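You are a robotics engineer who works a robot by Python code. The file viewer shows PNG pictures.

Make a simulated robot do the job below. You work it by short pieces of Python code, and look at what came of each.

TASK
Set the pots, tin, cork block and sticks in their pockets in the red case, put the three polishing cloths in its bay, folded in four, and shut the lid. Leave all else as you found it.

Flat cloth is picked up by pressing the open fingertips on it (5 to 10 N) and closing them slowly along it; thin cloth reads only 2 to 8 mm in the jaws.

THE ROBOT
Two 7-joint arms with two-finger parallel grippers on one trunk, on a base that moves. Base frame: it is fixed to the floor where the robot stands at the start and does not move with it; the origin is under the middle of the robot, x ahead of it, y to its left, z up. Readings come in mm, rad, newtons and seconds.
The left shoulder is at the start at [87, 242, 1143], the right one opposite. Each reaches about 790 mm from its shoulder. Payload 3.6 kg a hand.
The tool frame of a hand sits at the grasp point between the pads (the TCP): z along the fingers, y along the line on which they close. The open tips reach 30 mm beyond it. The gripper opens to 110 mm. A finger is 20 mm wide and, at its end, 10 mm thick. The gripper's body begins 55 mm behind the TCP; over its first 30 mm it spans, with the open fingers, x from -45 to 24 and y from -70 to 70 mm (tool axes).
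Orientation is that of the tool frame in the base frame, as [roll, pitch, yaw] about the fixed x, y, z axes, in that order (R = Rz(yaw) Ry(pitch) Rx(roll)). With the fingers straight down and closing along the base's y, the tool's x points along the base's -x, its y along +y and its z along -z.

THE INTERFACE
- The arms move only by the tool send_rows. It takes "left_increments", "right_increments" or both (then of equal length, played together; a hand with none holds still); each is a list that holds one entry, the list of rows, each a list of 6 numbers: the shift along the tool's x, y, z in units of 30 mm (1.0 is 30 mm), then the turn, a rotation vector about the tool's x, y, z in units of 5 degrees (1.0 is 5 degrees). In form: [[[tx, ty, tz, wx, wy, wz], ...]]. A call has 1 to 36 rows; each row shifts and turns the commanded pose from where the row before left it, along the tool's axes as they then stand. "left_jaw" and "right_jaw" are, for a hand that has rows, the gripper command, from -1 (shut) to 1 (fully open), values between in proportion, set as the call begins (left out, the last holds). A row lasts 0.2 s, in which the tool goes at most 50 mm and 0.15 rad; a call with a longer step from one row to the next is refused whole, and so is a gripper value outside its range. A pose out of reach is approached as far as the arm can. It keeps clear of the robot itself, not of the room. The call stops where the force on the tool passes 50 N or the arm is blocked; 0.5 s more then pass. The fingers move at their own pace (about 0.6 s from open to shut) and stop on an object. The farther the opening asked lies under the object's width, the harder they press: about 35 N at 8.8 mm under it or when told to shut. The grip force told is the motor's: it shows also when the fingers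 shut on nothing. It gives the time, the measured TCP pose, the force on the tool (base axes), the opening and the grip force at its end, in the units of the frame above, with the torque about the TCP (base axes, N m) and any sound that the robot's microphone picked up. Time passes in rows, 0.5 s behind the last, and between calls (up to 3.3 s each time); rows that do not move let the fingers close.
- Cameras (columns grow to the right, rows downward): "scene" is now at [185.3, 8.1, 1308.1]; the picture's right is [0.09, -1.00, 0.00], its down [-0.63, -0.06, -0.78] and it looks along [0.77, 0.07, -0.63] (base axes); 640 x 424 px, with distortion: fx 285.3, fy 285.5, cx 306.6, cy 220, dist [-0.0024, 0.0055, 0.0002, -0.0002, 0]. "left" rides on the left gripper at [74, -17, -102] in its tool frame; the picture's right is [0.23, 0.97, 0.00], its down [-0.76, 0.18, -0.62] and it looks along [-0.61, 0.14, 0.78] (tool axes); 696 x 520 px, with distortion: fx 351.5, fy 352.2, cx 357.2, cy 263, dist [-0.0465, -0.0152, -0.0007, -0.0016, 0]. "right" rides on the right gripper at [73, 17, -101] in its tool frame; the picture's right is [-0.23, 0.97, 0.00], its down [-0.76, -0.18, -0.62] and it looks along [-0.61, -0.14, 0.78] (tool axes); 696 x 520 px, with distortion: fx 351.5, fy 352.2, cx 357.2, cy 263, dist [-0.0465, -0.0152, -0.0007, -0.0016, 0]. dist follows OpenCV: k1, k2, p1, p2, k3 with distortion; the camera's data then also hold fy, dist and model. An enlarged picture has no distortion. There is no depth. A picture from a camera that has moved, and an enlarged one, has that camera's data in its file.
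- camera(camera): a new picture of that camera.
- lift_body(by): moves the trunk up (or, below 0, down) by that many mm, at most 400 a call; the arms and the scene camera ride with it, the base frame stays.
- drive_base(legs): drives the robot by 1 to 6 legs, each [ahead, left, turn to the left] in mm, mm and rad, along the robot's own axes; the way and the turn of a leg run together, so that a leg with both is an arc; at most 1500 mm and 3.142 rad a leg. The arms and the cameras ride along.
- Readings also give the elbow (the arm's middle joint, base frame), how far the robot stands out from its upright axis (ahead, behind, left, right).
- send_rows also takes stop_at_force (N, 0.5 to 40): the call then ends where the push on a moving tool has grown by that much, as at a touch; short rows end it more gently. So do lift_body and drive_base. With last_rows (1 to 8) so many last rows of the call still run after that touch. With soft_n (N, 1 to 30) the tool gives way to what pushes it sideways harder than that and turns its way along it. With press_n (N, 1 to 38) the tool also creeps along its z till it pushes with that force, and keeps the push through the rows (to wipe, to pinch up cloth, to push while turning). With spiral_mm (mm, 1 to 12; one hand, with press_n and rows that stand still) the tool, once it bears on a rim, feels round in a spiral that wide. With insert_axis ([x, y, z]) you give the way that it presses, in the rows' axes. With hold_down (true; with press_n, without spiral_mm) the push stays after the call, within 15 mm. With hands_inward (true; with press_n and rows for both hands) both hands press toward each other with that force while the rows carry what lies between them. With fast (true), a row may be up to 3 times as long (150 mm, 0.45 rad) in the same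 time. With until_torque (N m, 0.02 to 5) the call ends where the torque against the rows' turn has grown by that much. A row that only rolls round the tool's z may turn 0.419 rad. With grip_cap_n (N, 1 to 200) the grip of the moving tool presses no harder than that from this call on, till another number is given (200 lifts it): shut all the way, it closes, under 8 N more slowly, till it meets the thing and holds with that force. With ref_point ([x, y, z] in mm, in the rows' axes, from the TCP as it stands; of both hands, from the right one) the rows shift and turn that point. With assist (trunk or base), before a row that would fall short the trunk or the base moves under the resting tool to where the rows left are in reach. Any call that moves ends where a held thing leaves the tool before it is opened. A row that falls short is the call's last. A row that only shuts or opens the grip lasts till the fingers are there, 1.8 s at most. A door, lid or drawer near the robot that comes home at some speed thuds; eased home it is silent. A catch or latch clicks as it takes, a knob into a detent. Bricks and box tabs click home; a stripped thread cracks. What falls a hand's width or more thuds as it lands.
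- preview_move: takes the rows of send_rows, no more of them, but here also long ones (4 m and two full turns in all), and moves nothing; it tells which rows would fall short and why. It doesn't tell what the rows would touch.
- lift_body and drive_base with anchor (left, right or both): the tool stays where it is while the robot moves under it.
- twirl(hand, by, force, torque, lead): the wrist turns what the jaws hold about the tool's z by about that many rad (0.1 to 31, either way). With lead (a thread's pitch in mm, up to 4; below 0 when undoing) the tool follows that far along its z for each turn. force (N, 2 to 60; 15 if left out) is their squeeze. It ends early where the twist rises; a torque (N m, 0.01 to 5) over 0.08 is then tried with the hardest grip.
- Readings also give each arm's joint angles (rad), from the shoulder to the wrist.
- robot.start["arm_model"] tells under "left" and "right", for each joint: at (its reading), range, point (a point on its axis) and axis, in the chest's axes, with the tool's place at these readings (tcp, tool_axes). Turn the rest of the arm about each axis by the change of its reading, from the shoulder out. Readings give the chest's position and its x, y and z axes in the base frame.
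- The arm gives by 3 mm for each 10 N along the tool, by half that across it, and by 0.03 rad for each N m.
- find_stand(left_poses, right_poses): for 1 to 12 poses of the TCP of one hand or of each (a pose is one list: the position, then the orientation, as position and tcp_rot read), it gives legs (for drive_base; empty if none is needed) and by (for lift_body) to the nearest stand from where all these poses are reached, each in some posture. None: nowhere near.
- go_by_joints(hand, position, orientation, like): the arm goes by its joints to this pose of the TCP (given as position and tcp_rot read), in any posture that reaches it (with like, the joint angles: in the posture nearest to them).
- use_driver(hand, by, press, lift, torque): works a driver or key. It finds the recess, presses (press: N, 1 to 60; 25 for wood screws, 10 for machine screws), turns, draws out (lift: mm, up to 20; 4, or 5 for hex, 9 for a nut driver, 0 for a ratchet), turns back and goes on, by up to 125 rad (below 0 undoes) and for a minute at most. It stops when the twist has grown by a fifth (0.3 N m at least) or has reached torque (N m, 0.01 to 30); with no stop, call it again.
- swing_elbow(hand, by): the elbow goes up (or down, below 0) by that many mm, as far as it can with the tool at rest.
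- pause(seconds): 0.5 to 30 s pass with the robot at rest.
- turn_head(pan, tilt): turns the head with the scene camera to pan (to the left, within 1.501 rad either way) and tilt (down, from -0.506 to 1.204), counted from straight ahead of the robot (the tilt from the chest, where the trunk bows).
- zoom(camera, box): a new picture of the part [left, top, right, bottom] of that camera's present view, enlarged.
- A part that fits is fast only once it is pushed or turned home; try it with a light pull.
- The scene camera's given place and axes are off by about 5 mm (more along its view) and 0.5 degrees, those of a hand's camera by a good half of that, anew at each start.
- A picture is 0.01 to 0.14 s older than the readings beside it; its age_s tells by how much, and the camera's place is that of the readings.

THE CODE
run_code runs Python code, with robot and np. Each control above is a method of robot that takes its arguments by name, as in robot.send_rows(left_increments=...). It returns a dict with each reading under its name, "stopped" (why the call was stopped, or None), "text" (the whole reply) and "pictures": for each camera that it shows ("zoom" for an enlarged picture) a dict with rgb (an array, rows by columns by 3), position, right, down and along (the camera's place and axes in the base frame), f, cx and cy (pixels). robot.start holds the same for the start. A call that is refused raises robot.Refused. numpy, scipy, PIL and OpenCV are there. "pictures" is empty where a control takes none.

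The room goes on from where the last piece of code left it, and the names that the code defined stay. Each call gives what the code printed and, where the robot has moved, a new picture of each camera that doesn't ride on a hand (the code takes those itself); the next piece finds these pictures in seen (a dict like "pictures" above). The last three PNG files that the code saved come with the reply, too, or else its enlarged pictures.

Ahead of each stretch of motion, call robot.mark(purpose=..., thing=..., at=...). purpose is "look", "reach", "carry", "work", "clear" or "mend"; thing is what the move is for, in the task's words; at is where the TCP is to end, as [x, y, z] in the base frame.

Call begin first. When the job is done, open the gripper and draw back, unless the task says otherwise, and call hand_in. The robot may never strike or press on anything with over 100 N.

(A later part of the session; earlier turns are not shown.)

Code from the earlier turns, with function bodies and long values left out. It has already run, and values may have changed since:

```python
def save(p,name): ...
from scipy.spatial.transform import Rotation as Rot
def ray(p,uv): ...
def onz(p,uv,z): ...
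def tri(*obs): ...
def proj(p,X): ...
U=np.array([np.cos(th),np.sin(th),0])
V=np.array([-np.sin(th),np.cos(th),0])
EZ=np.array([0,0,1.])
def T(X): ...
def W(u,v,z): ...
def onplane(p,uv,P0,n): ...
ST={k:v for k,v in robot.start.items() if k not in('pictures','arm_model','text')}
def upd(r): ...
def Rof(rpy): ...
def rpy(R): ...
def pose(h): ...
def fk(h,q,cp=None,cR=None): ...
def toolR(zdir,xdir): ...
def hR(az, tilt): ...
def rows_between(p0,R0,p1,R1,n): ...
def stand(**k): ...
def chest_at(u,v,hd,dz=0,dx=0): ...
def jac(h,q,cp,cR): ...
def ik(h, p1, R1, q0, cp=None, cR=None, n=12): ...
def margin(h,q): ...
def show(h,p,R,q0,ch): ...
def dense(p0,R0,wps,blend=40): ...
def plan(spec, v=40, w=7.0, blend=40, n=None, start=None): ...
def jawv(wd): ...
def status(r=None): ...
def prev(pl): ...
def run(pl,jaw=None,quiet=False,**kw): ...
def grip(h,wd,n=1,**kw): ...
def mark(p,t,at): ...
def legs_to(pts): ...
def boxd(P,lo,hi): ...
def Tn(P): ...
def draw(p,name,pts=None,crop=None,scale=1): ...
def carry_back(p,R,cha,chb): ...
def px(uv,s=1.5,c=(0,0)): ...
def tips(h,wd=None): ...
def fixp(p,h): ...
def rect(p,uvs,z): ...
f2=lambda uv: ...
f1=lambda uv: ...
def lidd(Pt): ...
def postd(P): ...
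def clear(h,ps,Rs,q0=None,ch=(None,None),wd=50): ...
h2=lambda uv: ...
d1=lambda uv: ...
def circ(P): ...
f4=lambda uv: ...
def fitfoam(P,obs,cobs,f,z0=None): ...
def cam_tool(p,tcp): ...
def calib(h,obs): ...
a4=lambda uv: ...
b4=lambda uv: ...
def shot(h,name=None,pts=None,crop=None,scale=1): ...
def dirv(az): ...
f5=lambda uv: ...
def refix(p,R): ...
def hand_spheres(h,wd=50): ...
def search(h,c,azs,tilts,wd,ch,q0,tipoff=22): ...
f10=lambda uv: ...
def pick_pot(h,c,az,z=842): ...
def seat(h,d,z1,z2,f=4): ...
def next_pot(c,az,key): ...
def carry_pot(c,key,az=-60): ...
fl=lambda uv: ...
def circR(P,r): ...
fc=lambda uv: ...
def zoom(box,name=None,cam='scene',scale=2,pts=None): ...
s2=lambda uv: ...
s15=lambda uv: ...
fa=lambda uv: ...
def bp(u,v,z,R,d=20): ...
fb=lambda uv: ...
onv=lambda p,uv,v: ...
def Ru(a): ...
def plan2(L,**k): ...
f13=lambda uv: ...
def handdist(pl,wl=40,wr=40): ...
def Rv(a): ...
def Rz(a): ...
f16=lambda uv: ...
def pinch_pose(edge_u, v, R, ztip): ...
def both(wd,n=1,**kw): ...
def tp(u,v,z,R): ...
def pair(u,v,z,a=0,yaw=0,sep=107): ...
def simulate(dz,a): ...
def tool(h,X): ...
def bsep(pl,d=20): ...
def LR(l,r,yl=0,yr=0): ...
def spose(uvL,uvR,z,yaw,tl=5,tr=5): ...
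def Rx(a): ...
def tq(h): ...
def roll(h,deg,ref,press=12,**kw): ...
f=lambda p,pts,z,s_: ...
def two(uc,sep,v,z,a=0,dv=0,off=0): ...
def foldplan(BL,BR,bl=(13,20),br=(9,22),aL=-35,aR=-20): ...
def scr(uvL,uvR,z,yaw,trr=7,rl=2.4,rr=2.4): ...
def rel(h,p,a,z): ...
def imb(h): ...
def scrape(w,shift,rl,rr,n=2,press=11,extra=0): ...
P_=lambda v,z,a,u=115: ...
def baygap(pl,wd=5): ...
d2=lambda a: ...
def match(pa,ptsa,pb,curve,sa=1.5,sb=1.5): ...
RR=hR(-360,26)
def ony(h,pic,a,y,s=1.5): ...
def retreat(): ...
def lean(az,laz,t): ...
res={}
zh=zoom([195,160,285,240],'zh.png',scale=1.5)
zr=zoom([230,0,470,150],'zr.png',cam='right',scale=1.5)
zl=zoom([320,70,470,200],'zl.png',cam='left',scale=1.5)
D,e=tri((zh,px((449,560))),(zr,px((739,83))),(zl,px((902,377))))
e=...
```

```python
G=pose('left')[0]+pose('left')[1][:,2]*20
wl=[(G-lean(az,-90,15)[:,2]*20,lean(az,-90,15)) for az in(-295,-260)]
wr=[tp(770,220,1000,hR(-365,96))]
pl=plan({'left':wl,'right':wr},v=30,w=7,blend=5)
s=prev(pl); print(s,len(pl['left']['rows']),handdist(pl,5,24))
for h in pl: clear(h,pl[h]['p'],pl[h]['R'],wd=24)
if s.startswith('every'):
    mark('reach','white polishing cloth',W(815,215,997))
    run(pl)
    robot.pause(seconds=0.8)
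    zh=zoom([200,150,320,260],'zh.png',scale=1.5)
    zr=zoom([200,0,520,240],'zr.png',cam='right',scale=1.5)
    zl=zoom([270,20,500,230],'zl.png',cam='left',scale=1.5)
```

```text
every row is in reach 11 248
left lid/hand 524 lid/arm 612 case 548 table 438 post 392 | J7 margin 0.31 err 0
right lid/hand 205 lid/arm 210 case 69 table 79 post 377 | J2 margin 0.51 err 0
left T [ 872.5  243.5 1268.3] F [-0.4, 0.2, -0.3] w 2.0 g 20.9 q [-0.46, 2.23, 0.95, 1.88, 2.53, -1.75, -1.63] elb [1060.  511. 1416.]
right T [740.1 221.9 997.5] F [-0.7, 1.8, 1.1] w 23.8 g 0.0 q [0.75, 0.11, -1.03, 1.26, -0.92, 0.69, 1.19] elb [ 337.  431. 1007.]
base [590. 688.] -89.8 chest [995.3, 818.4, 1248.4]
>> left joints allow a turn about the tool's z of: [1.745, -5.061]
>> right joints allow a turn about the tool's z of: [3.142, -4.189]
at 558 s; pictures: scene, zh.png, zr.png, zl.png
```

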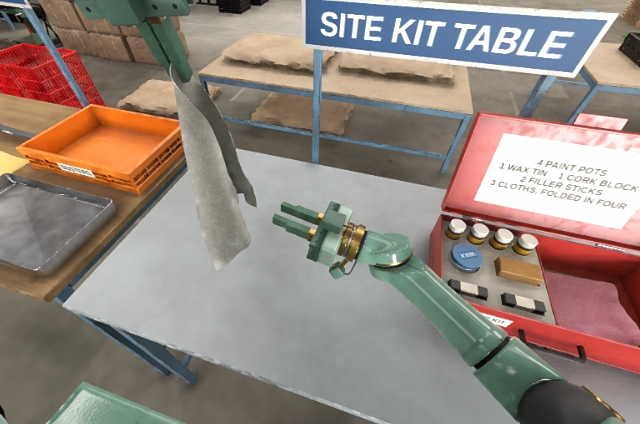

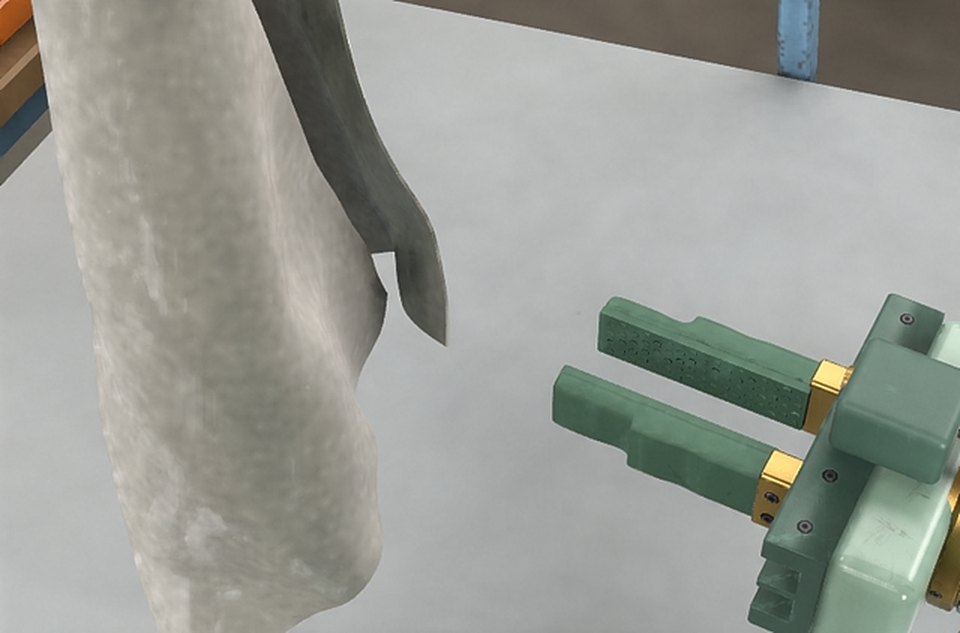

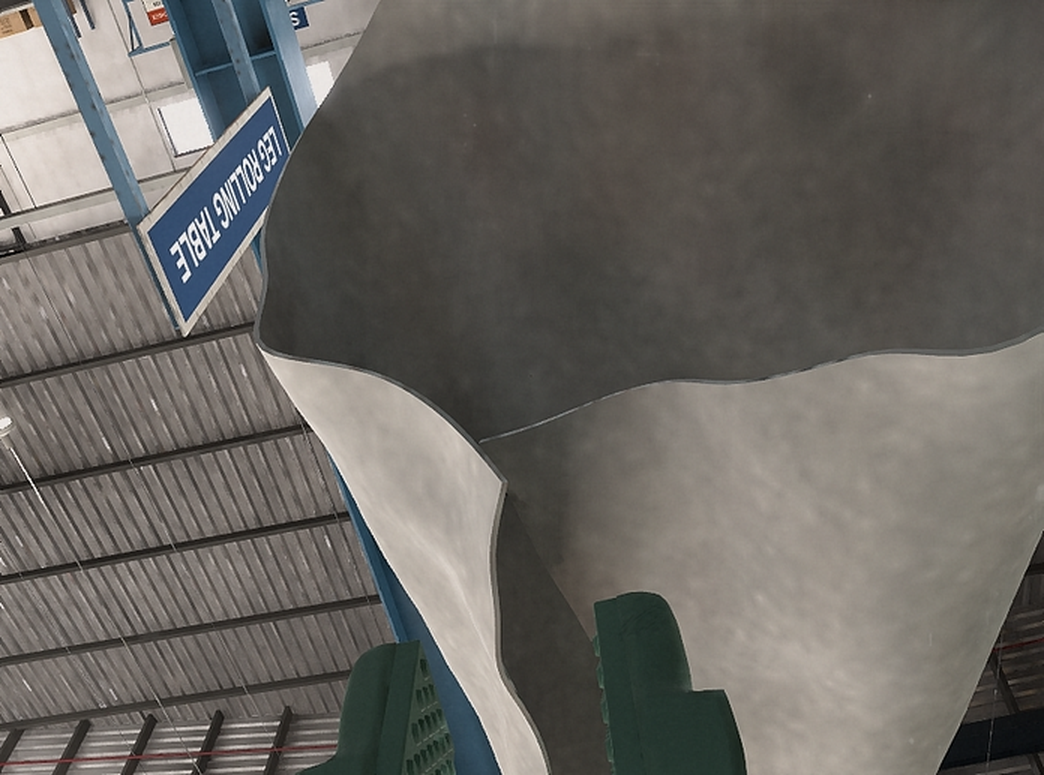

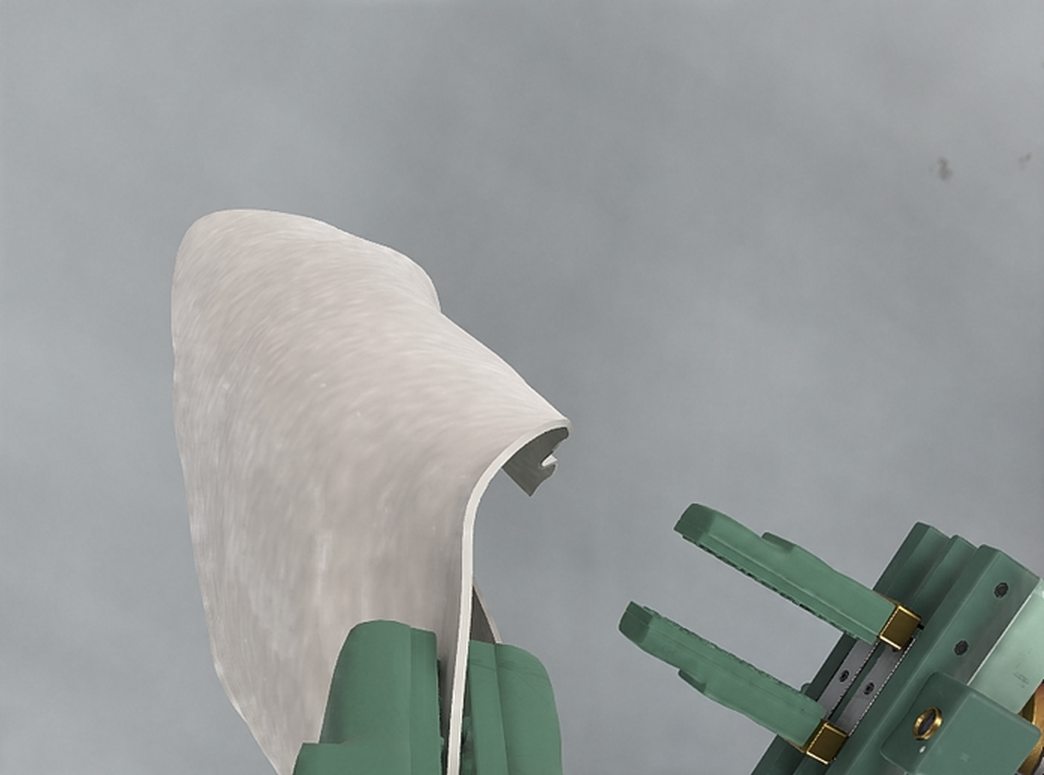

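```python
D,e=tri((zh,px((447,346))),(zr,px((504,483))),(zl,px((531,496)))); print('D',T(D).round(1),e,tool('right',D))
D2,e=tri((zr,px((504,483))),(zl,px((531,496)))); print('D2',T(D2).round(1),e,tool('right',D2))
for X,e in match(zh,[(446,290),(430,220),(385,155)],zr,[(504,483),(495,550),(499,665),(530,720),(548,774)]): print('up',T(X).round(1),e,(T(X)-T(D)).round())
for X,e in match(zh,[(425,333),(405,308),(396,255)],zr,[(504,483),(470,440),(420,395),(360,368),(300,358),(260,345)]): print('low',T(X).round(1),e,(T(X)-T(D)).round())
for X,e in match(zh,[(387,294),(378,340),(357,385)],zr,[(482,441),(540,422),(610,394),(670,380),(740,381),(880,352)]): print('B',T(X).round(1),e,(T(X)-T(D)).round())
```

```text
D [819.9 218.4 993.4] [5.1, 3.1, 3.0] [12.8  3.6 78.8]
D2 [816.4 217.  992.2] [1.1, 1.1] [13.6  1.9 75.4]
up [ 827.   210.4 1007.1] [0.1, 0.1] [ 7. -8. 14.]
up [ 831.5  204.3 1032.5] [0.1, 0.1] [ 12. -14.  39.]
up [ 846.5  199.6 1052.3] [0.0, 0.0] [ 27. -19.  59.]
low [833.8 212.5 990.6] [3.7, 3.7] [14. -6. -3.]
low [842.9 209.5 995.5] [2.3, 2.3] [23. -9.  2.]
low [864.8 178.6 983.8] [0.0, 0.0] [ 45. -40. -10.]
B [850.1 210.7 998.7] [0.1, 0.1] [30. -8.  5.]
B [845.9 227.9 994.4] [0.0, 0.0] [26.  9.  1.]
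B [844.5 247.1 992.5] [0.1, 0.1] [25. 29. -1.]
at 558 s; pictures: none, as the robot has not moved
```

```python
Rg=hR(-378,96)
g=(D2-Rg@np.array([6,1.5,6]),Rg); g0=(g[0]-Rg[:,2]*36,Rg)
pl=plan({'right':[g0,g]},v=16,blend=12)
s=prev(pl); print(s,len(pl['right']['rows'])); clear('right',pl['right']['p'],pl['right']['R'],wd=24)
assert s.startswith('every')
run(pl)
zh=zoom([220,170,300,240],'zh.png',scale=1.5)
zr=zoom([270,80,450,260],'zr.png',cam='right',scale=1.5)
zl=zoom([340,90,460,200],'zl.png',cam='left',scale=1.5)
```

```text
every row is in reach 6
right lid/hand 225 lid/arm 230 case 90 table 76 post 384 | J2 margin 0.30 err 0
left T [ 872.9  242.9 1267.9] F [-0.8, 0.2, -0.3] w 2.0 g 21.2 q [-0.46, 2.23, 0.95, 1.88, 2.53, -1.75, -1.63] elb [1061.  510. 1416.]
right T [809.5 217.9 997. ] F [-0.9, 2.0, 0.9] w 23.8 g 0.1 q [0.68, -0.09, -1.01, 1.19, -0.94, 0.35, 1.22] elb [399. 451. 997.]
base [590. 688.] -89.8 chest [995.3, 818.3, 1248.4]
>> right joints allow a turn about the tool's z of: [3.316, -2.967]
at 561 s; pictures: scene, zh.png, zr.png, zl.png
```

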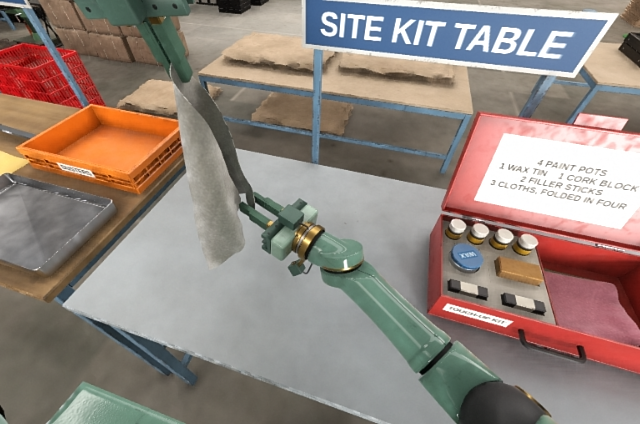

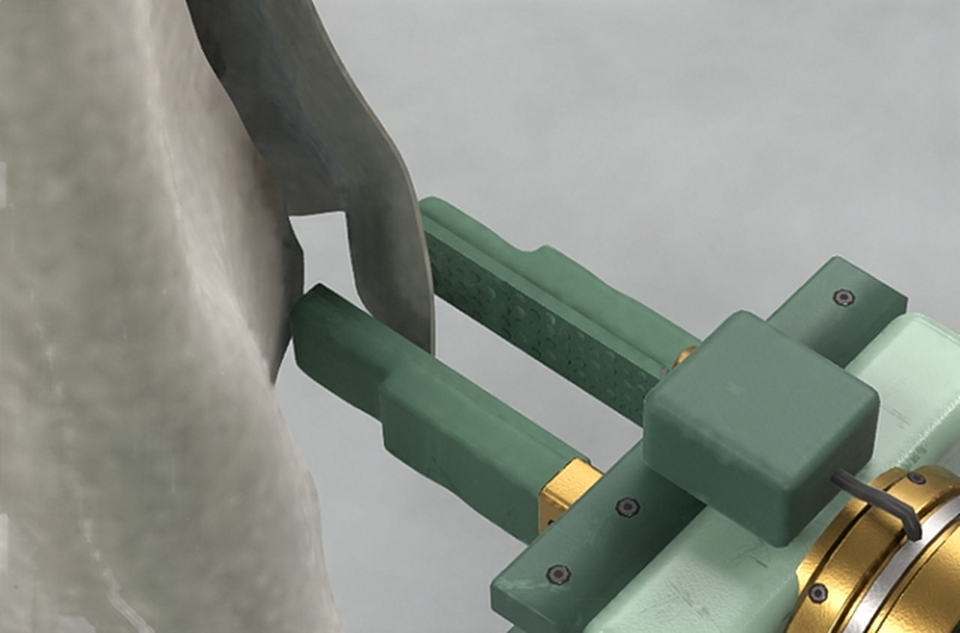

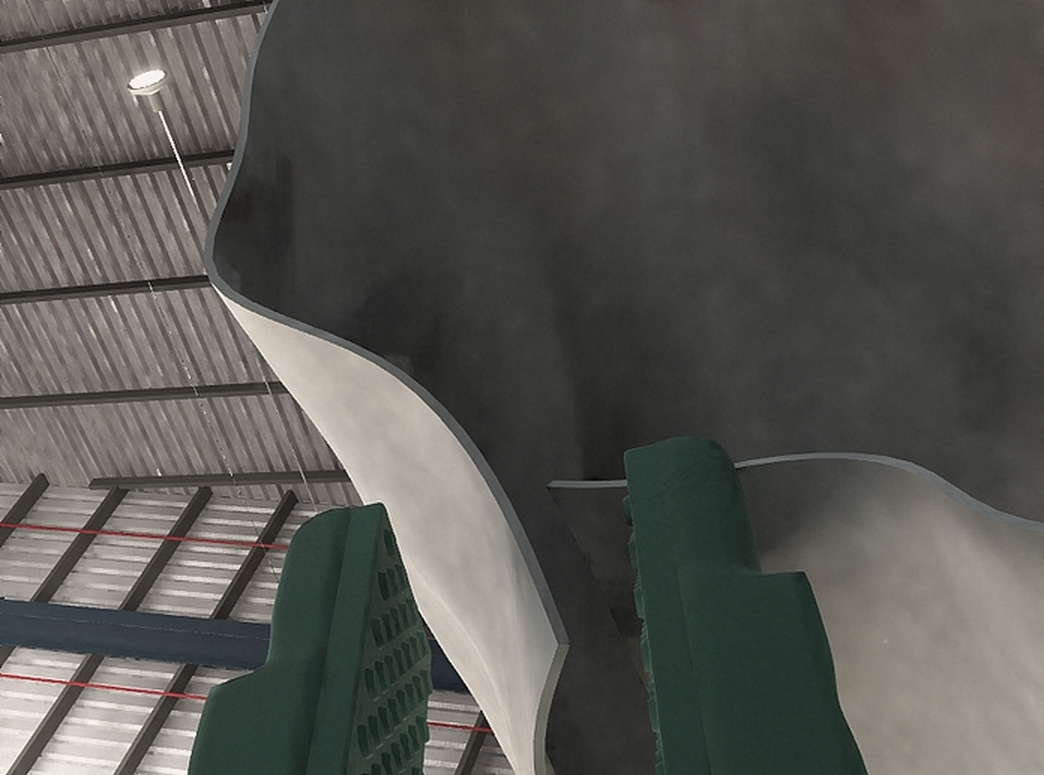

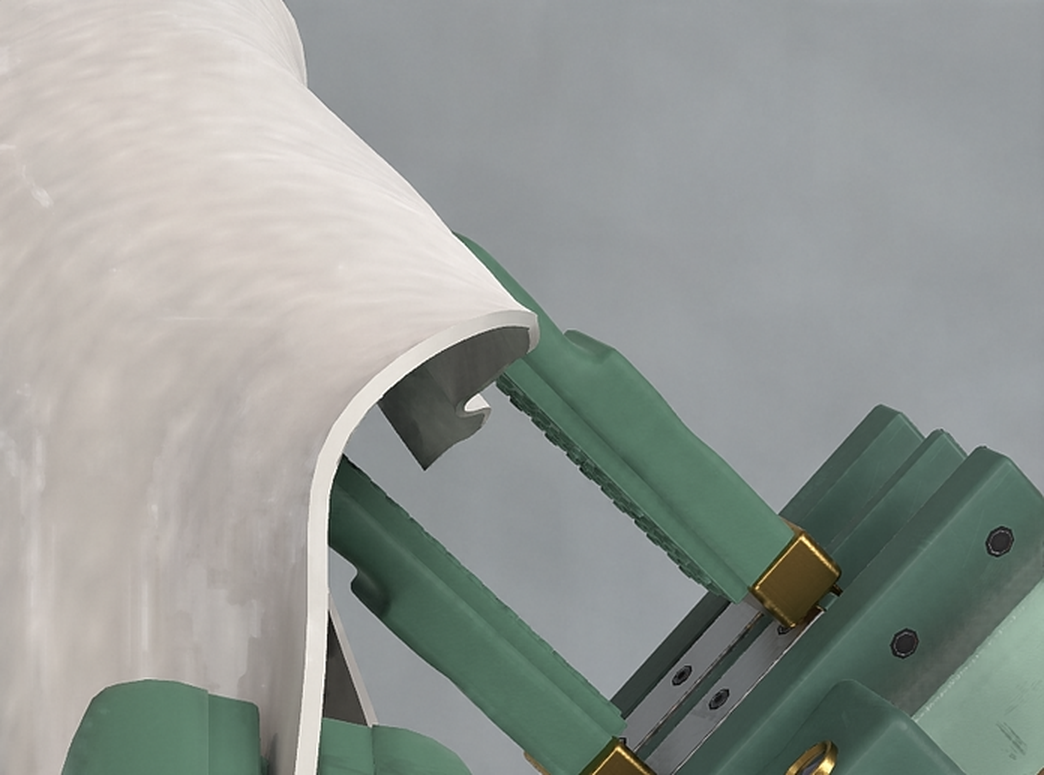

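```python
X,e=tri((zr,px((563,644))),(zl,px((425,470)))); print(e,tool('right',X))
print('pads by left cam',[tool('right',onz(zl,px(a),T(pose('right')[0]+pose('right')[1]@np.array([-10,0,30]))[2])) for a in [(345,455)]])
dz=float(np.clip(tool('right',X)[2]-7,0,4)); print(dz)
r=upd(robot.send_rows(right_increments=[[[0,0,dz/30,0,0,0],[0]*6,[0]*6,[0]*6]],right_jaw=-1,grip_cap_n=25))
print(ST['right_gripper_width'],ST['right_finger_force'])
zh=zoom([220,170,300,240],'zh.png',scale=1.5)
zr=zoom([270,80,450,260],'zr.png',cam='right',scale=1.5)
```

```text
[1.5, 1.5] [6.2 6.4 4.6]
pads by left cam [array([-10.8,  14.4,  21.9])]
0.0
2.0 21.4
at 563 s; pictures: scene, zh.png, zr.png
```

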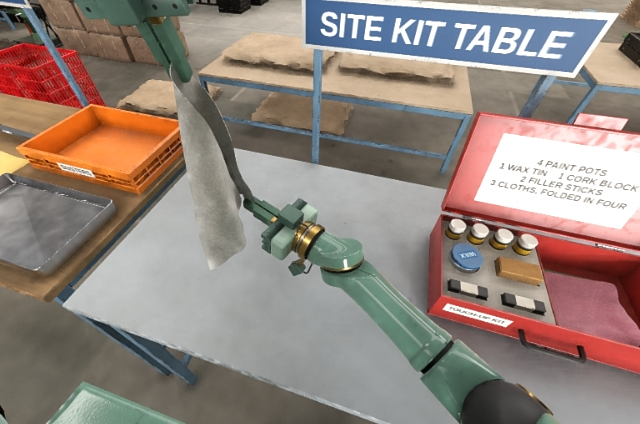

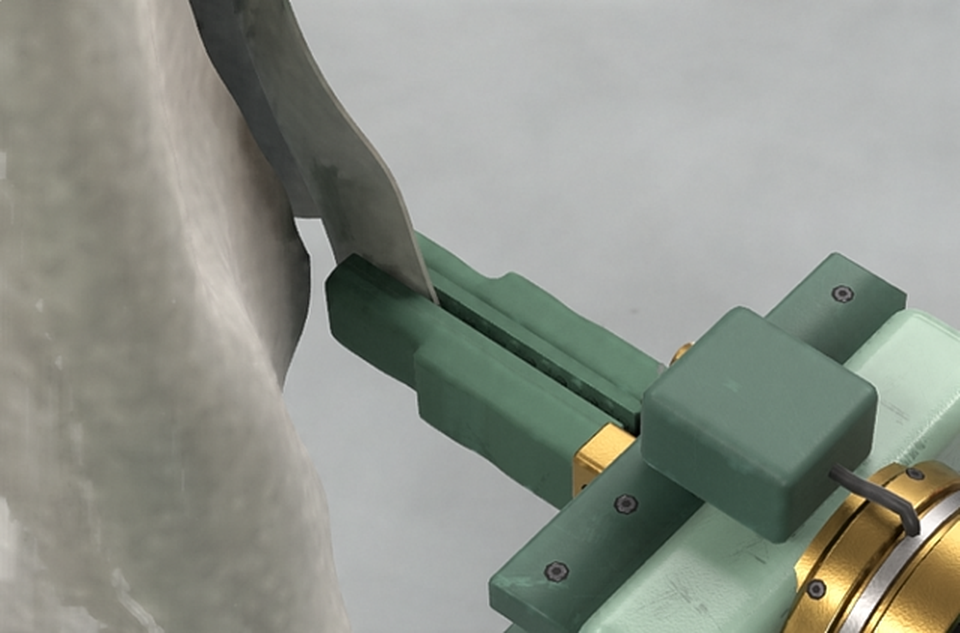

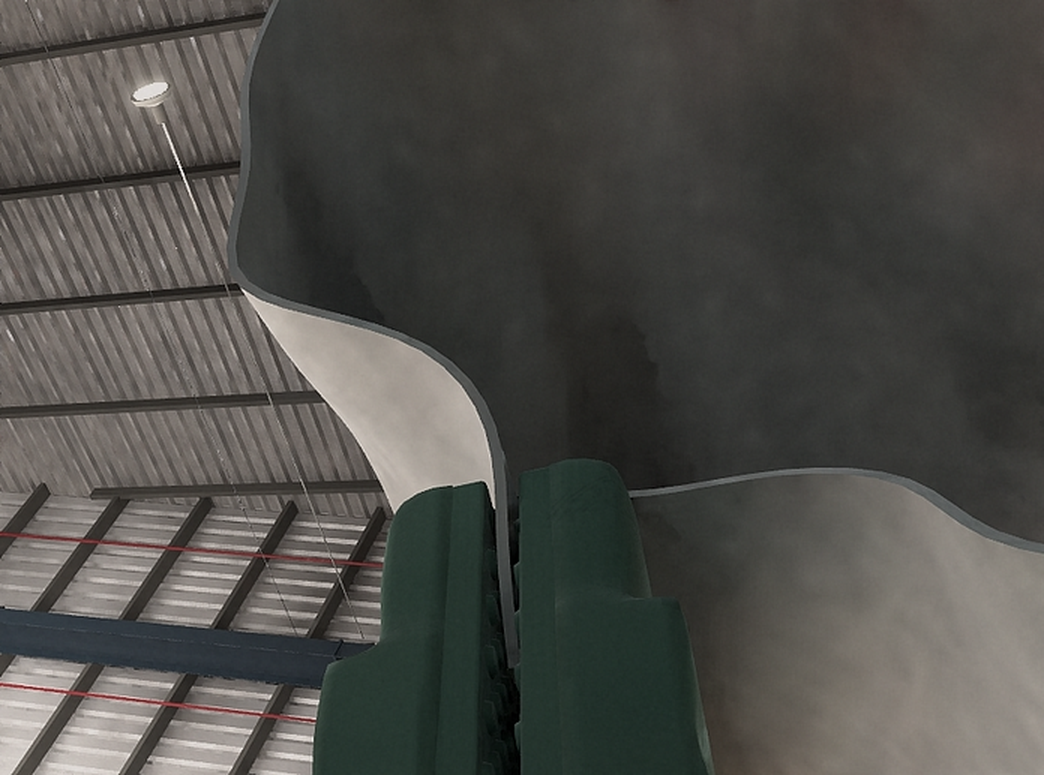

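```python
def rollz(R,d): return R@Rot.from_euler('z',d,degrees=True).as_matrix()
RL0=lean(-270,180,47)
def two2(uc,sep,v,z,phi=25,a=0):
    return bp(uc+sep/2,v-12,z-10,rollz(RL0,phi)),bp(uc-sep/2,v,z,Ru(a)@RR)
RR=hR(-360,23)
print(np.round(np.array([U,V,EZ])@rollz(RL0,25),2))
S=two2(684,250,215,1114)
wl=[bp(850,226,1215,lean(-272,-125,20)),bp(828,214,1160,lean(-285,-160,33)),S[0]]
wr=[bp(740,214,1030,hR(-372,73)),bp(650,214,1078,hR(-365,47)),S[1]]
lay=[two2(684,260,v,z) for v,z in [(185,1092),(200,1075),(255,1055),(285,1028),(350,940)]]
fold=[(bp(812,v,z,rollz(RL0,25*(1-k))),bp(552,v+5,z,Ru(20*k)@RR)) for v,z,k in [(335,922,0),(283,893,.45),(240,856,.8),(222,828,1)]]
pl=plan({'left':wl+[x[0] for x in lay+fold],'right':wr+[x[1] for x in lay+fold]},v=30,w=7,blend=25,n=36)
print(prev(pl)); print(bsep(pl))
for h in pl: print(np.round(clear(h,pl[h]['p'],pl[h]['R'],wd=18),2))
```

```text
[[-0.29 -0.62 -0.73]
 [-0.91  0.42  0.  ]
 [ 0.31  0.66 -0.68]]
left hand would fall short: row 15, 16, 22, 24, 25, 27, 28, 30, 31, 32, 33, 34, 35 (row 15: joint 1, 5, 7 at its end (1 is at the shoulder); short by 20.0 mm and 0.017 rad; another posture of the arm reaches the last pose; with assist the robot looks for a place from which the rows are in reach)
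[255. 247. 234. 221. 210. 201. 192. 185. 180. 179. 180. 185. 195. 209.
 227. 248. 260. 262. 261. 261. 261. 261. 261. 261. 261. 261. 261. 260.
 260. 260. 260. 260. 260. 260. 260. 260. 260.]
left lid/hand 420 lid/arm 525 case 356 table 13 post 327 | J1 margin -0.68 err 0
[-1.83  2.29  1.17  1.29  2.88 -0.91 -3.21]
right lid/hand 140 lid/arm 145 case 8 table 16 post 322 | J3 margin -0.15 err 0
[ 1.6   0.12 -2.42  1.1  -0.69  0.98  1.72]
at 563 s; pictures: scene
```

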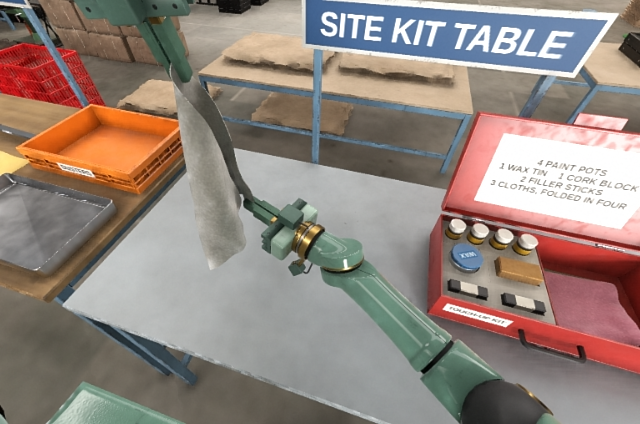

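```python
for j in robot.start['arm_model']['left']['joints'] if 'joints' in robot.start['arm_model']['left'] else []: print(np.round(j['range'],2),end=' ')
print(robot.start['arm_model']['left'].keys())
def trial(vs,uc,phi,ln,only=None,n=36):
    RLx=lean(-270,180,ln)
    t2=lambda sep,v,z:(bp(uc+sep/2,v-12,z-10,rollz(RLx,phi)),bp(uc-sep/2,v,z,RR))
    S=t2(250,vs,1114)
    wl=[bp(860,240+(vs-240)*.4,1215,lean(-265,-125,20)),bp(uc+145,240+(vs-240)*.8,1160,lean(-268-phi/2,-160,33)),S[0]]
    wr=[bp(745,214+(vs-214)*.4,1030,hR(-372,73)),bp(uc-35,214+(vs-214)*.8,1078,hR(-365,47)),S[1]]
    lay=[t2(260,v,z) for v,z in [(185,1092),(200,1075),(255,1055),(285,1028),(350,940)]]
    fold=[(bp(uc+128,v,z,rollz(RLx,phi*(1-k))),bp(uc-132,v+5,z,Ru(20*k)@RR)) for v,z,k in [(335,922,0),(283,893,.45),(240,856,.8),(222,828,1)]]
    ex=[] if only=='spread' else lay+fold
    return plan({'left':wl+[x[0] for x in ex],'right':wr+[x[1] for x in ex]},v=30,w=7,blend=25,n=n)
for vs,uc,phi,ln in [(345,684,0,45),(380,684,0,45),(345,740,0,45),(380,740,0,45),(345,684,0,30)]:
    print(vs,uc,phi,ln,'|',prev(trial(vs,uc,phi,ln,'spread',18))[:160],'|',prev(trial(vs,uc,phi,ln))[:220])
```

```text
dict_keys(['at', 'range', 'point', 'axis', 'slides', 'tcp', 'tool_axes'])
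345 684 0 45 | every row is in reach | left hand would fall short: row 18, 29, 30, 31, 32, 33, 34, 35, 36 (row 18: joint 1, 5 at its end (1 is at the shoulder); short by 10.0 mm and 0.017 rad; another posture of the arm reaches the last pose; with assist the 
380 684 0 45 | every row is in reach | left hand would fall short: row 19, 30, 31, 32, 33, 34, 35, 36 (row 19: joint 1, 5 at its end (1 is at the shoulder); short by 10.0 mm and 0.017 rad; another posture of the arm reaches the last pose; with assist the robo
345 740 0 45 | every row is in reach | left hand would fall short: row 17, 18, 30, 31, 32, 33, 34, 35, 36 (row 17: joint 1, 5 at its end (1 is at the shoulder); short by 20.0 mm and 0.017 rad; another posture of the arm reaches the last pose; with assist the 
380 740 0 45 | every row is in reach | every row is in reach
345 684 0 30 | every row is in reach | left hand would fall short: row 33, 34, 35, 36 (row 33: joint 1, 7 at its end (1 is at the shoulder); short by 23.0 mm and 0.0 rad; another posture of the arm reaches the last pose; with assist the robot looks for a plac
at 563 s; pictures: scene
```

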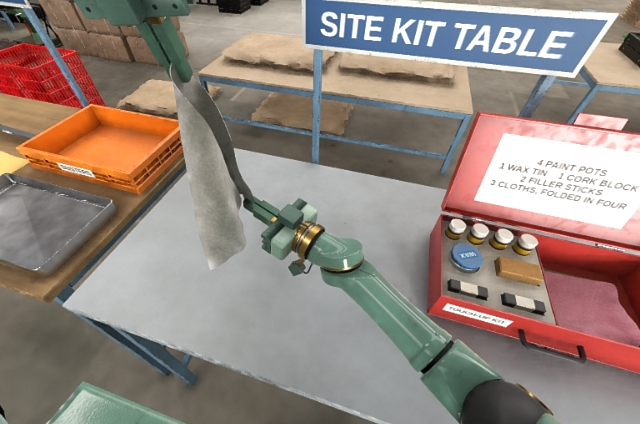

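```python
pl=trial(380,740,0,45,'spread',None)
s=prev(pl); print(s,len(pl['left']['rows']),handdist(pl,5,5),bsep(pl))
for h in pl: print(np.round(clear(h,pl[h]['p'],pl[h]['R'],wd=5),2))
assert s.startswith('every')
mark('work','white polishing cloth',pl['right']['p'][-1])
run(pl)
zh=zoom([60,120,440,424],'zh.png',scale=2)
zl=zoom([60,0,640,380],'zl.png',cam='left',scale=1.5)
zr=zoom([150,0,570,320],'zr.png',cam='right',scale=1.5)
```

```text
every row is in reach 13 169 [255. 247. 235. 225. 217. 209. 201. 196. 195. 198. 209. 224. 242. 250.]
left lid/hand 534 lid/arm 612 case 489 table 294 post 416 | J5 margin 0.20 err 0
[-0.59  1.47  0.76  2.2   2.67 -1.5  -2.22]
right lid/hand 294 lid/arm 299 case 159 table 79 post 398 | J1 margin 0.14 err 0
[ 2.83 -0.03 -2.42  2.22  0.1   0.4   1.95]
left T [ 879.1  367.5 1116.9] F [-1.9, 0.5, 0.6] w 2.0 g 21.4 q [-0.58, 1.46, 0.75, 2.2, 2.66, -1.49, -2.23] elb [1140.  628. 1224.]
right T [ 605.7  380.1 1131.6] F [-0.5, 1.3, 0.6] w 2.0 g 21.2 q [2.83, -0.02, -2.42, 2.22, 0.1, 0.39, 1.96] elb [ 372.  486. 1524.]
base [590. 688.] -89.8 chest [995.3, 818.6, 1249.3]
>> left joints allow a turn about the tool's z of: [0.698, -5.236]
>> right joints allow a turn about the tool's z of: [1.571, -5.934]
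at 567 s; pictures: scene, zh.png, zl.png, zr.png
```

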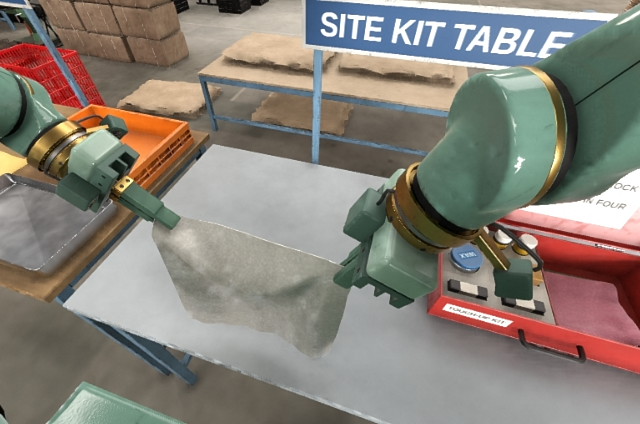

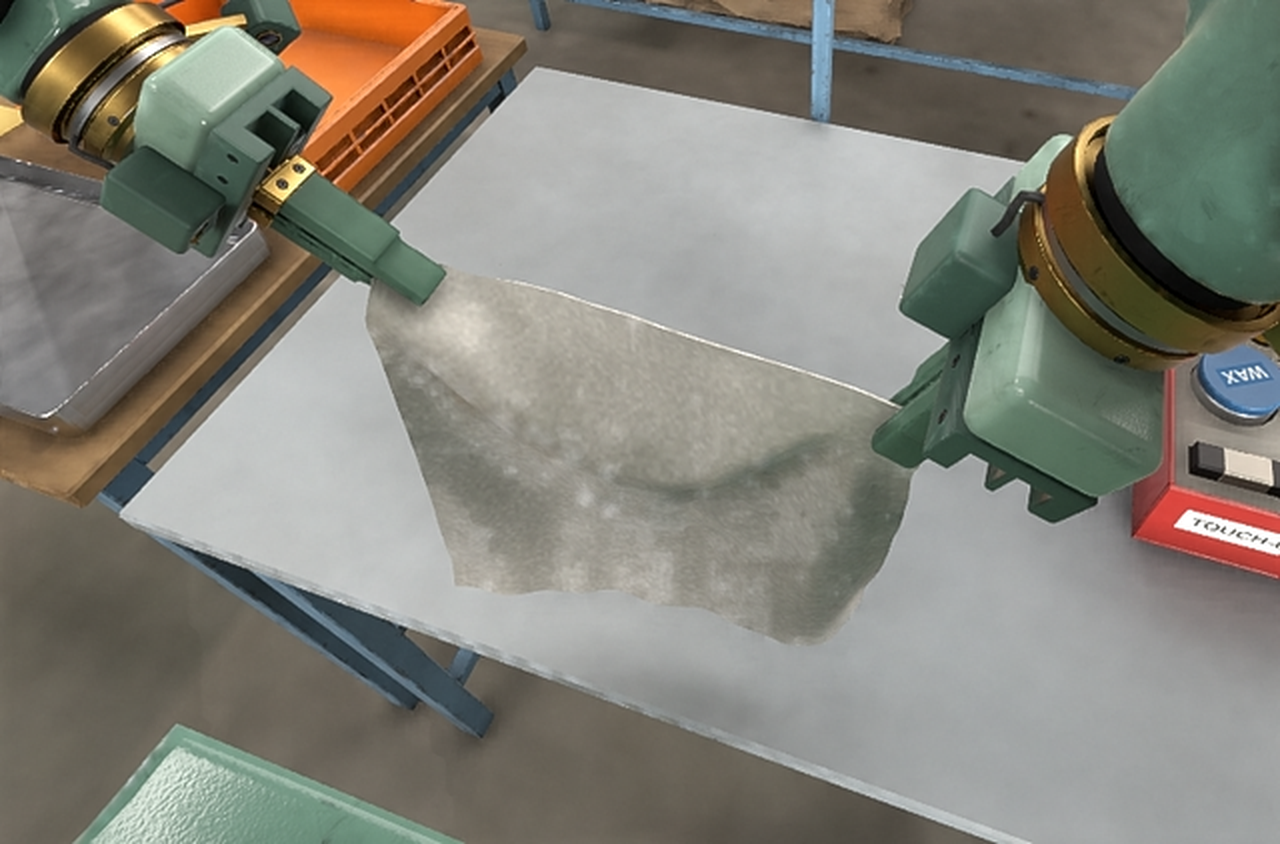

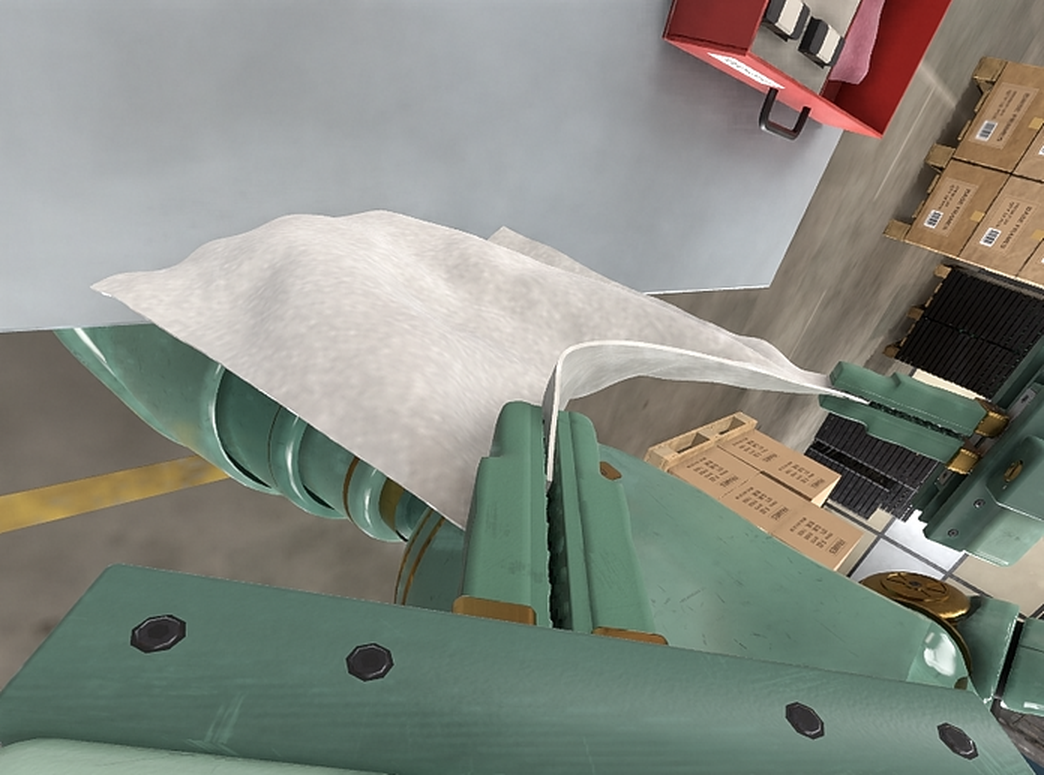

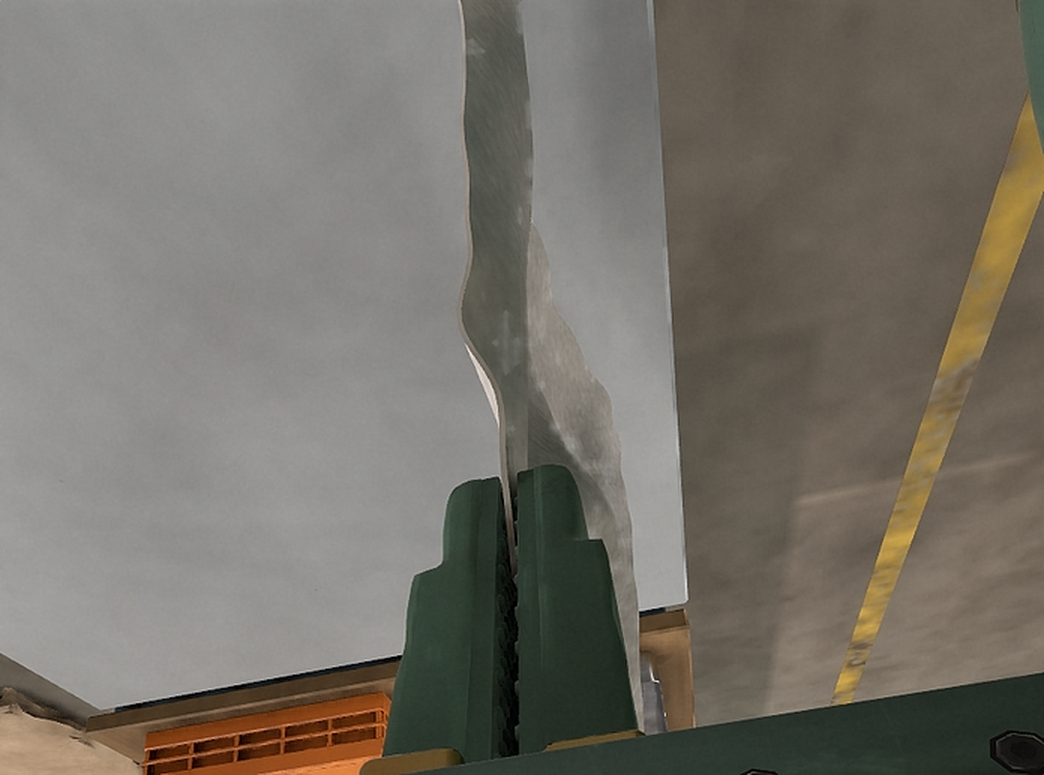

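```python
RLx=lean(-270,180,45); uc=740
t2=lambda sep,v,z,phi=0:(bp(uc+sep/2,v-12,z-10,rollz(RLx,phi)),bp(uc-sep/2,v,z,RR))
lay=[t2(256,v,z) for v,z in [(175,1100),(190,1078),(250,1058),(283,1030),(350,940)]]
fold=[(bp(uc+128,v,z,RLx),bp(uc-132,v+5,z,Ru(20*k)@RR)) for v,z,k in [(335,922,0),(283,893,.45),(240,856,.8),(222,828,1)]]
ret=[((W(930,230,900),lean(-250,180,35)),(W(570,220,930),hR(-330,10))),((W(800,320,930),hR(-160,10)),(W(580,220,900),hR(-290,5))),scr((612,330),(612,222),800,0,trr=0)]
q={h:None for h in('left','right')}
st=None
for nm,seg in [('lay',lay),('fold',fold),('pinch',ret)]:
    pl=plan2(seg,v=30,w=7,blend=25,start=st); st={h:(pl[h]['p'][-1],pl[h]['R'][-1]) for h in pl}
    for h in pl:
        q[h]=clear(h,pl[h]['p'],pl[h]['R'],q0=q[h],wd=18); print(nm,h,np.round(q[h],2),T(fk(h,q[h],np.array(ST['chest position']),np.array(ST['chest axes']).T)[2][3]).round())
print(prev(plan2(lay+fold,n=36,blend=25)))
print(prev(plan2(lay+fold+ret,n=36,blend=25)))
print(np.round(robot.start['arm_model']['right']['range'],2).tolist())
```

```text
left lid/hand 470 lid/arm 586 case 428 table 116 post 372 | J5 margin -0.26 err 0
lay left [-1.17  1.82  0.62  1.93  2.67 -0.84 -3.05] [1127.  541. 1253.]
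right lid/hand 240 lid/arm 275 case 179 table 132 post 321 | J3 margin -0.06 err 0
lay right [ 2.26 -0.16 -2.59  2.07  0.09 -0.05  1.93] [ 410.  364. 1396.]
left lid/hand 468 lid/arm 572 case 412 table 14 post 463 | J1 margin -0.55 err 0
fold left [-1.7   2.28  0.92  1.2   3.13 -1.   -3.38] [1050.  424. 1181.]
right lid/hand 156 lid/arm 161 case 28 table 16 post 324 | J3 margin -0.15 err 0
fold right [ 1.65 -0.16 -2.72  0.97 -0.21  0.97  1.55] [ 406.  327. 1215.]
left lid/hand 327 lid/arm 342 case 133 table 3 post 464 | J5 margin -1.62 err 0
pinch left [-1.13  4.07 -0.09  1.69  4.45 -0.42 -0.22] [ 581.  445. 1285.]
right lid/hand 156 lid/arm 161 case 28 table 3 post 322 | J3 margin -0.19 err 0
pinch right [ 1.75 -0.35 -2.76  1.15 -0.78  0.66  0.75] [ 464.  342. 1244.]
right hand would fall short: row 25, 26 (row 25: joint 3, 7 at its end (1 is at the shoulder); short by 9.0 mm and 0.0 rad; another posture of the arm reaches the last pose; with assist the robot looks for a place from which the rows are in reach)
right hand would fall short: row 14 (row 14: joint 3, 7 at its end (1 is at the shoulder); short by 31.0 mm and 0.017 rad; another posture of the arm reaches the last pose; with assist the robot looks for a place from which the rows are in reach)
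[[-1.15, 2.97], [-0.4, 2.57], [-2.57, 2.57], [0.03, 2.51], [-2.86, 2.86], [-2.86, 2.86], [-3.0, 3.0]]
at 569 s; pictures: scene
```

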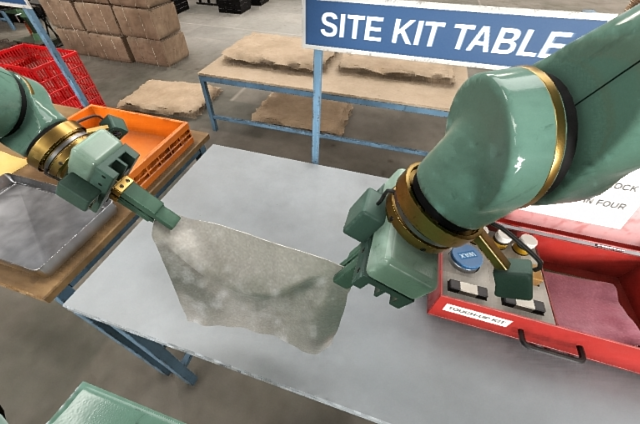

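```python
cp=np.array(ST['chest position']); cR=np.array(ST['chest axes']).T
def swing_sim(h,dz,sg):
    q=np.array(ST[h+'_joint angles'],float); p0,R0,pts,J=jac(h,q,cp,cR); z0=pts[3][2]; nprev=None
    for i in range(3000):
        p,R,pts,J=jac(h,q,cp,cR); n=np.linalg.svd(J)[2][-1]
        if nprev is None:
            dzq=fk(h,q+n*0.01,cp,cR)[2][3]-pts[3]; n=n*np.sign(dzq@sg)
        elif n@nprev<0: n=-n
        nprev=n; q=q+n*0.01; q,e,pts=ik(h,p0,R0,q,n=1)
        if pts[3][2]<z0+dz: break
    return q,T(pts[3]).round()
def chain(h,q):
    st=None; k=0 if h=='left' else 1
    for nm,seg in [('lay',lay),('fold',fold),('pinch',ret)]:
        pl=plan({h:[x[k] for x in seg]},v=30,w=7,blend=25,start=st); st={h:(pl[h]['p'][-1],pl[h]['R'][-1])}
        q=clear(h,pl[h]['p'],pl[h]['R'],q0=q,wd=18); print('   ',nm,np.round(q,2),T(fk(h,q,cp,cR)[2][3]).round())
for dz in(-60,-120):
    q,e=swing_sim('left',dz,-EZ); print('LEFT',dz,np.round(q,2),e); chain('left',q)
for dz in(-150,-300):
    q,e=swing_sim('right',dz,-U); print('RIGHT',dz,np.round(q,2),e); chain('right',q)
```

```text
LEFT -60 [-0.03  1.27  0.33  2.2   2.63 -1.74 -2.  ] [1129.  620. 1163.]
left lid/hand 470 lid/arm 586 case 428 table 116 post 372 | J5 margin 0.23 err 0
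    lay [ 0.04  1.03 -0.11  1.93  2.23 -1.62 -2.37] [1093.  617. 1082.]
left lid/hand 468 lid/arm 572 case 412 table 14 post 463 | J7 margin 0.37 err 0
    fold [ 0.52  0.65 -0.36  1.2   2.07 -1.78 -2.63] [1008.  507. 1025.]
left lid/hand 327 lid/arm 342 case 133 table 3 post 464 | J4 margin 0.34 err 0
    pinch [ 0.72  0.21 -1.21  1.69  1.41 -2.18  1.99] [ 868.  445. 1001.]
LEFT -120 [ 0.15  1.06  0.3   2.2   2.68 -2.05 -1.73] [1104.  601. 1103.]
left lid/hand 470 lid/arm 586 case 428 table 116 post 372 | J5 margin 0.19 err 0
    lay [ 0.04  0.71  0.13  1.93  2.25 -2.08 -2.12] [1035.  619. 1013.]
left lid/hand 468 lid/arm 572 case 412 table 14 post 463 | J7 margin 0.49 err 0
    fold [ 0.47  0.43 -0.    1.2   1.91 -2.11 -2.51] [960. 505. 995.]
left lid/hand 327 lid/arm 342 case 133 table 3 post 464 | J4 margin 0.34 err 0
    pinch [ 0.56  0.13 -1.01  1.69  1.33 -2.36  1.93] [845. 482. 975.]
RIGHT -150 [ 2.12  0.4  -1.78  2.22 -1.61  1.07  3.07] [ 250.  361. 1374.]
right lid/hand 240 lid/arm 275 case 179 table 132 post 321 | J7 margin -0.19 err 0
    lay [ 1.77  0.32 -2.07  2.07 -2.06  0.84  3.19] [ 273.  327. 1264.]
right lid/hand 156 lid/arm 161 case 28 table 16 post 324 | J7 margin -0.19 err 0
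    fold [ 1.38  0.1  -1.96  0.97 -1.3   1.19  1.93] [ 341.  335. 1149.]
right lid/hand 156 lid/arm 161 case 28 table 3 post 322 | J2 margin 0.33 err 0
    pinch [ 1.53 -0.07 -2.22  1.15 -1.69  1.05  0.93] [ 392.  328. 1188.]
RIGHT -300 [ 1.56  0.37 -1.25  2.22 -2.14  1.77  2.87] [ 258.  332. 1223.]
right lid/hand 240 lid/arm 275 case 179 table 132 post 321 | J7 margin 0.13 err 0
    lay [ 1.22  0.43 -1.51  2.07 -2.43  1.48  2.76] [ 241.  364. 1122.]
right lid/hand 156 lid/arm 161 case 28 table 16 post 324 | J7 margin 0.24 err 0
    fold [ 1.15  0.14 -1.47  0.97 -1.9   1.48  1.92] [ 332.  358. 1096.]
right lid/hand 156 lid/arm 161 case 28 table 3 post 322 | J2 margin 0.43 err 0
    pinch [ 1.34  0.03 -1.87  1.15 -2.12  1.33  0.84] [ 366.  339. 1138.]
at 569 s; pictures: none, as the robot has not moved
```

```python
mark('work','white polishing cloth',pose('right')[0])
r=upd(robot.swing_elbow(hand='right',by=-320)); status(r)
r=upd(robot.swing_elbow(hand='left',by=-90)); status(r)
print(prev(plan2(lay+fold+ret,n=36,blend=25)))
zh=zoom([120,180,400,400],'zh.png',scale=1.5)
zr=zoom([0,0,696,400],'zr.png',cam='right',scale=1)
zl=zoom([60,0,640,380],'zl.png',cam='left',scale=1.5)
```

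```text
left T [ 878.7  367.  1117.3] F [-2.1, 0.5, 0.4] w 2.0 g 21.3 q [-0.58, 1.46, 0.75, 2.2, 2.66, -1.49, -2.23] elb [1140.  628. 1224.]
right T [ 606.1  379.5 1132. ] F [-0.8, 1.4, 0.8] w 2.0 g 21.3 q [2.41, 0.3, -2.05, 2.22, -1.27, 0.72, 3.01] elb [ 277.  398. 1445.]
base [590. 688.] -89.8 chest [994.9, 818.1, 1249.2]
>> right hand out of reach, approached as far as the arm can: row 1
left T [ 878.8  367.5 1117.6] F [-1.7, 0.5, 0.4] w 2.0 g 21.4 q [0.05, 1.2, 0.3, 2.2, 2.64, -1.85, -1.9] elb [1122.  613. 1140.]
right T [ 606.5  380.5 1131.7] F [-0.3, 1.3, 0.8] w 2.0 g 21.2 q [2.41, 0.3, -2.05, 2.22, -1.28, 0.73, 3.01] elb [ 277.  397. 1443.]
base [590. 688.] -89.8 chest [995.3, 818.6, 1249.2]
right hand would fall short: row 14 (row 14: joint 3, 7 at its end (1 is at the shoulder); short by 31.0 mm and 0.017 rad; another posture of the arm reaches the last pose; with assist the robot looks for a place from which the rows are in reach)
at 573 s; pictures: scene, zh.png, zr.png, zl.png
```

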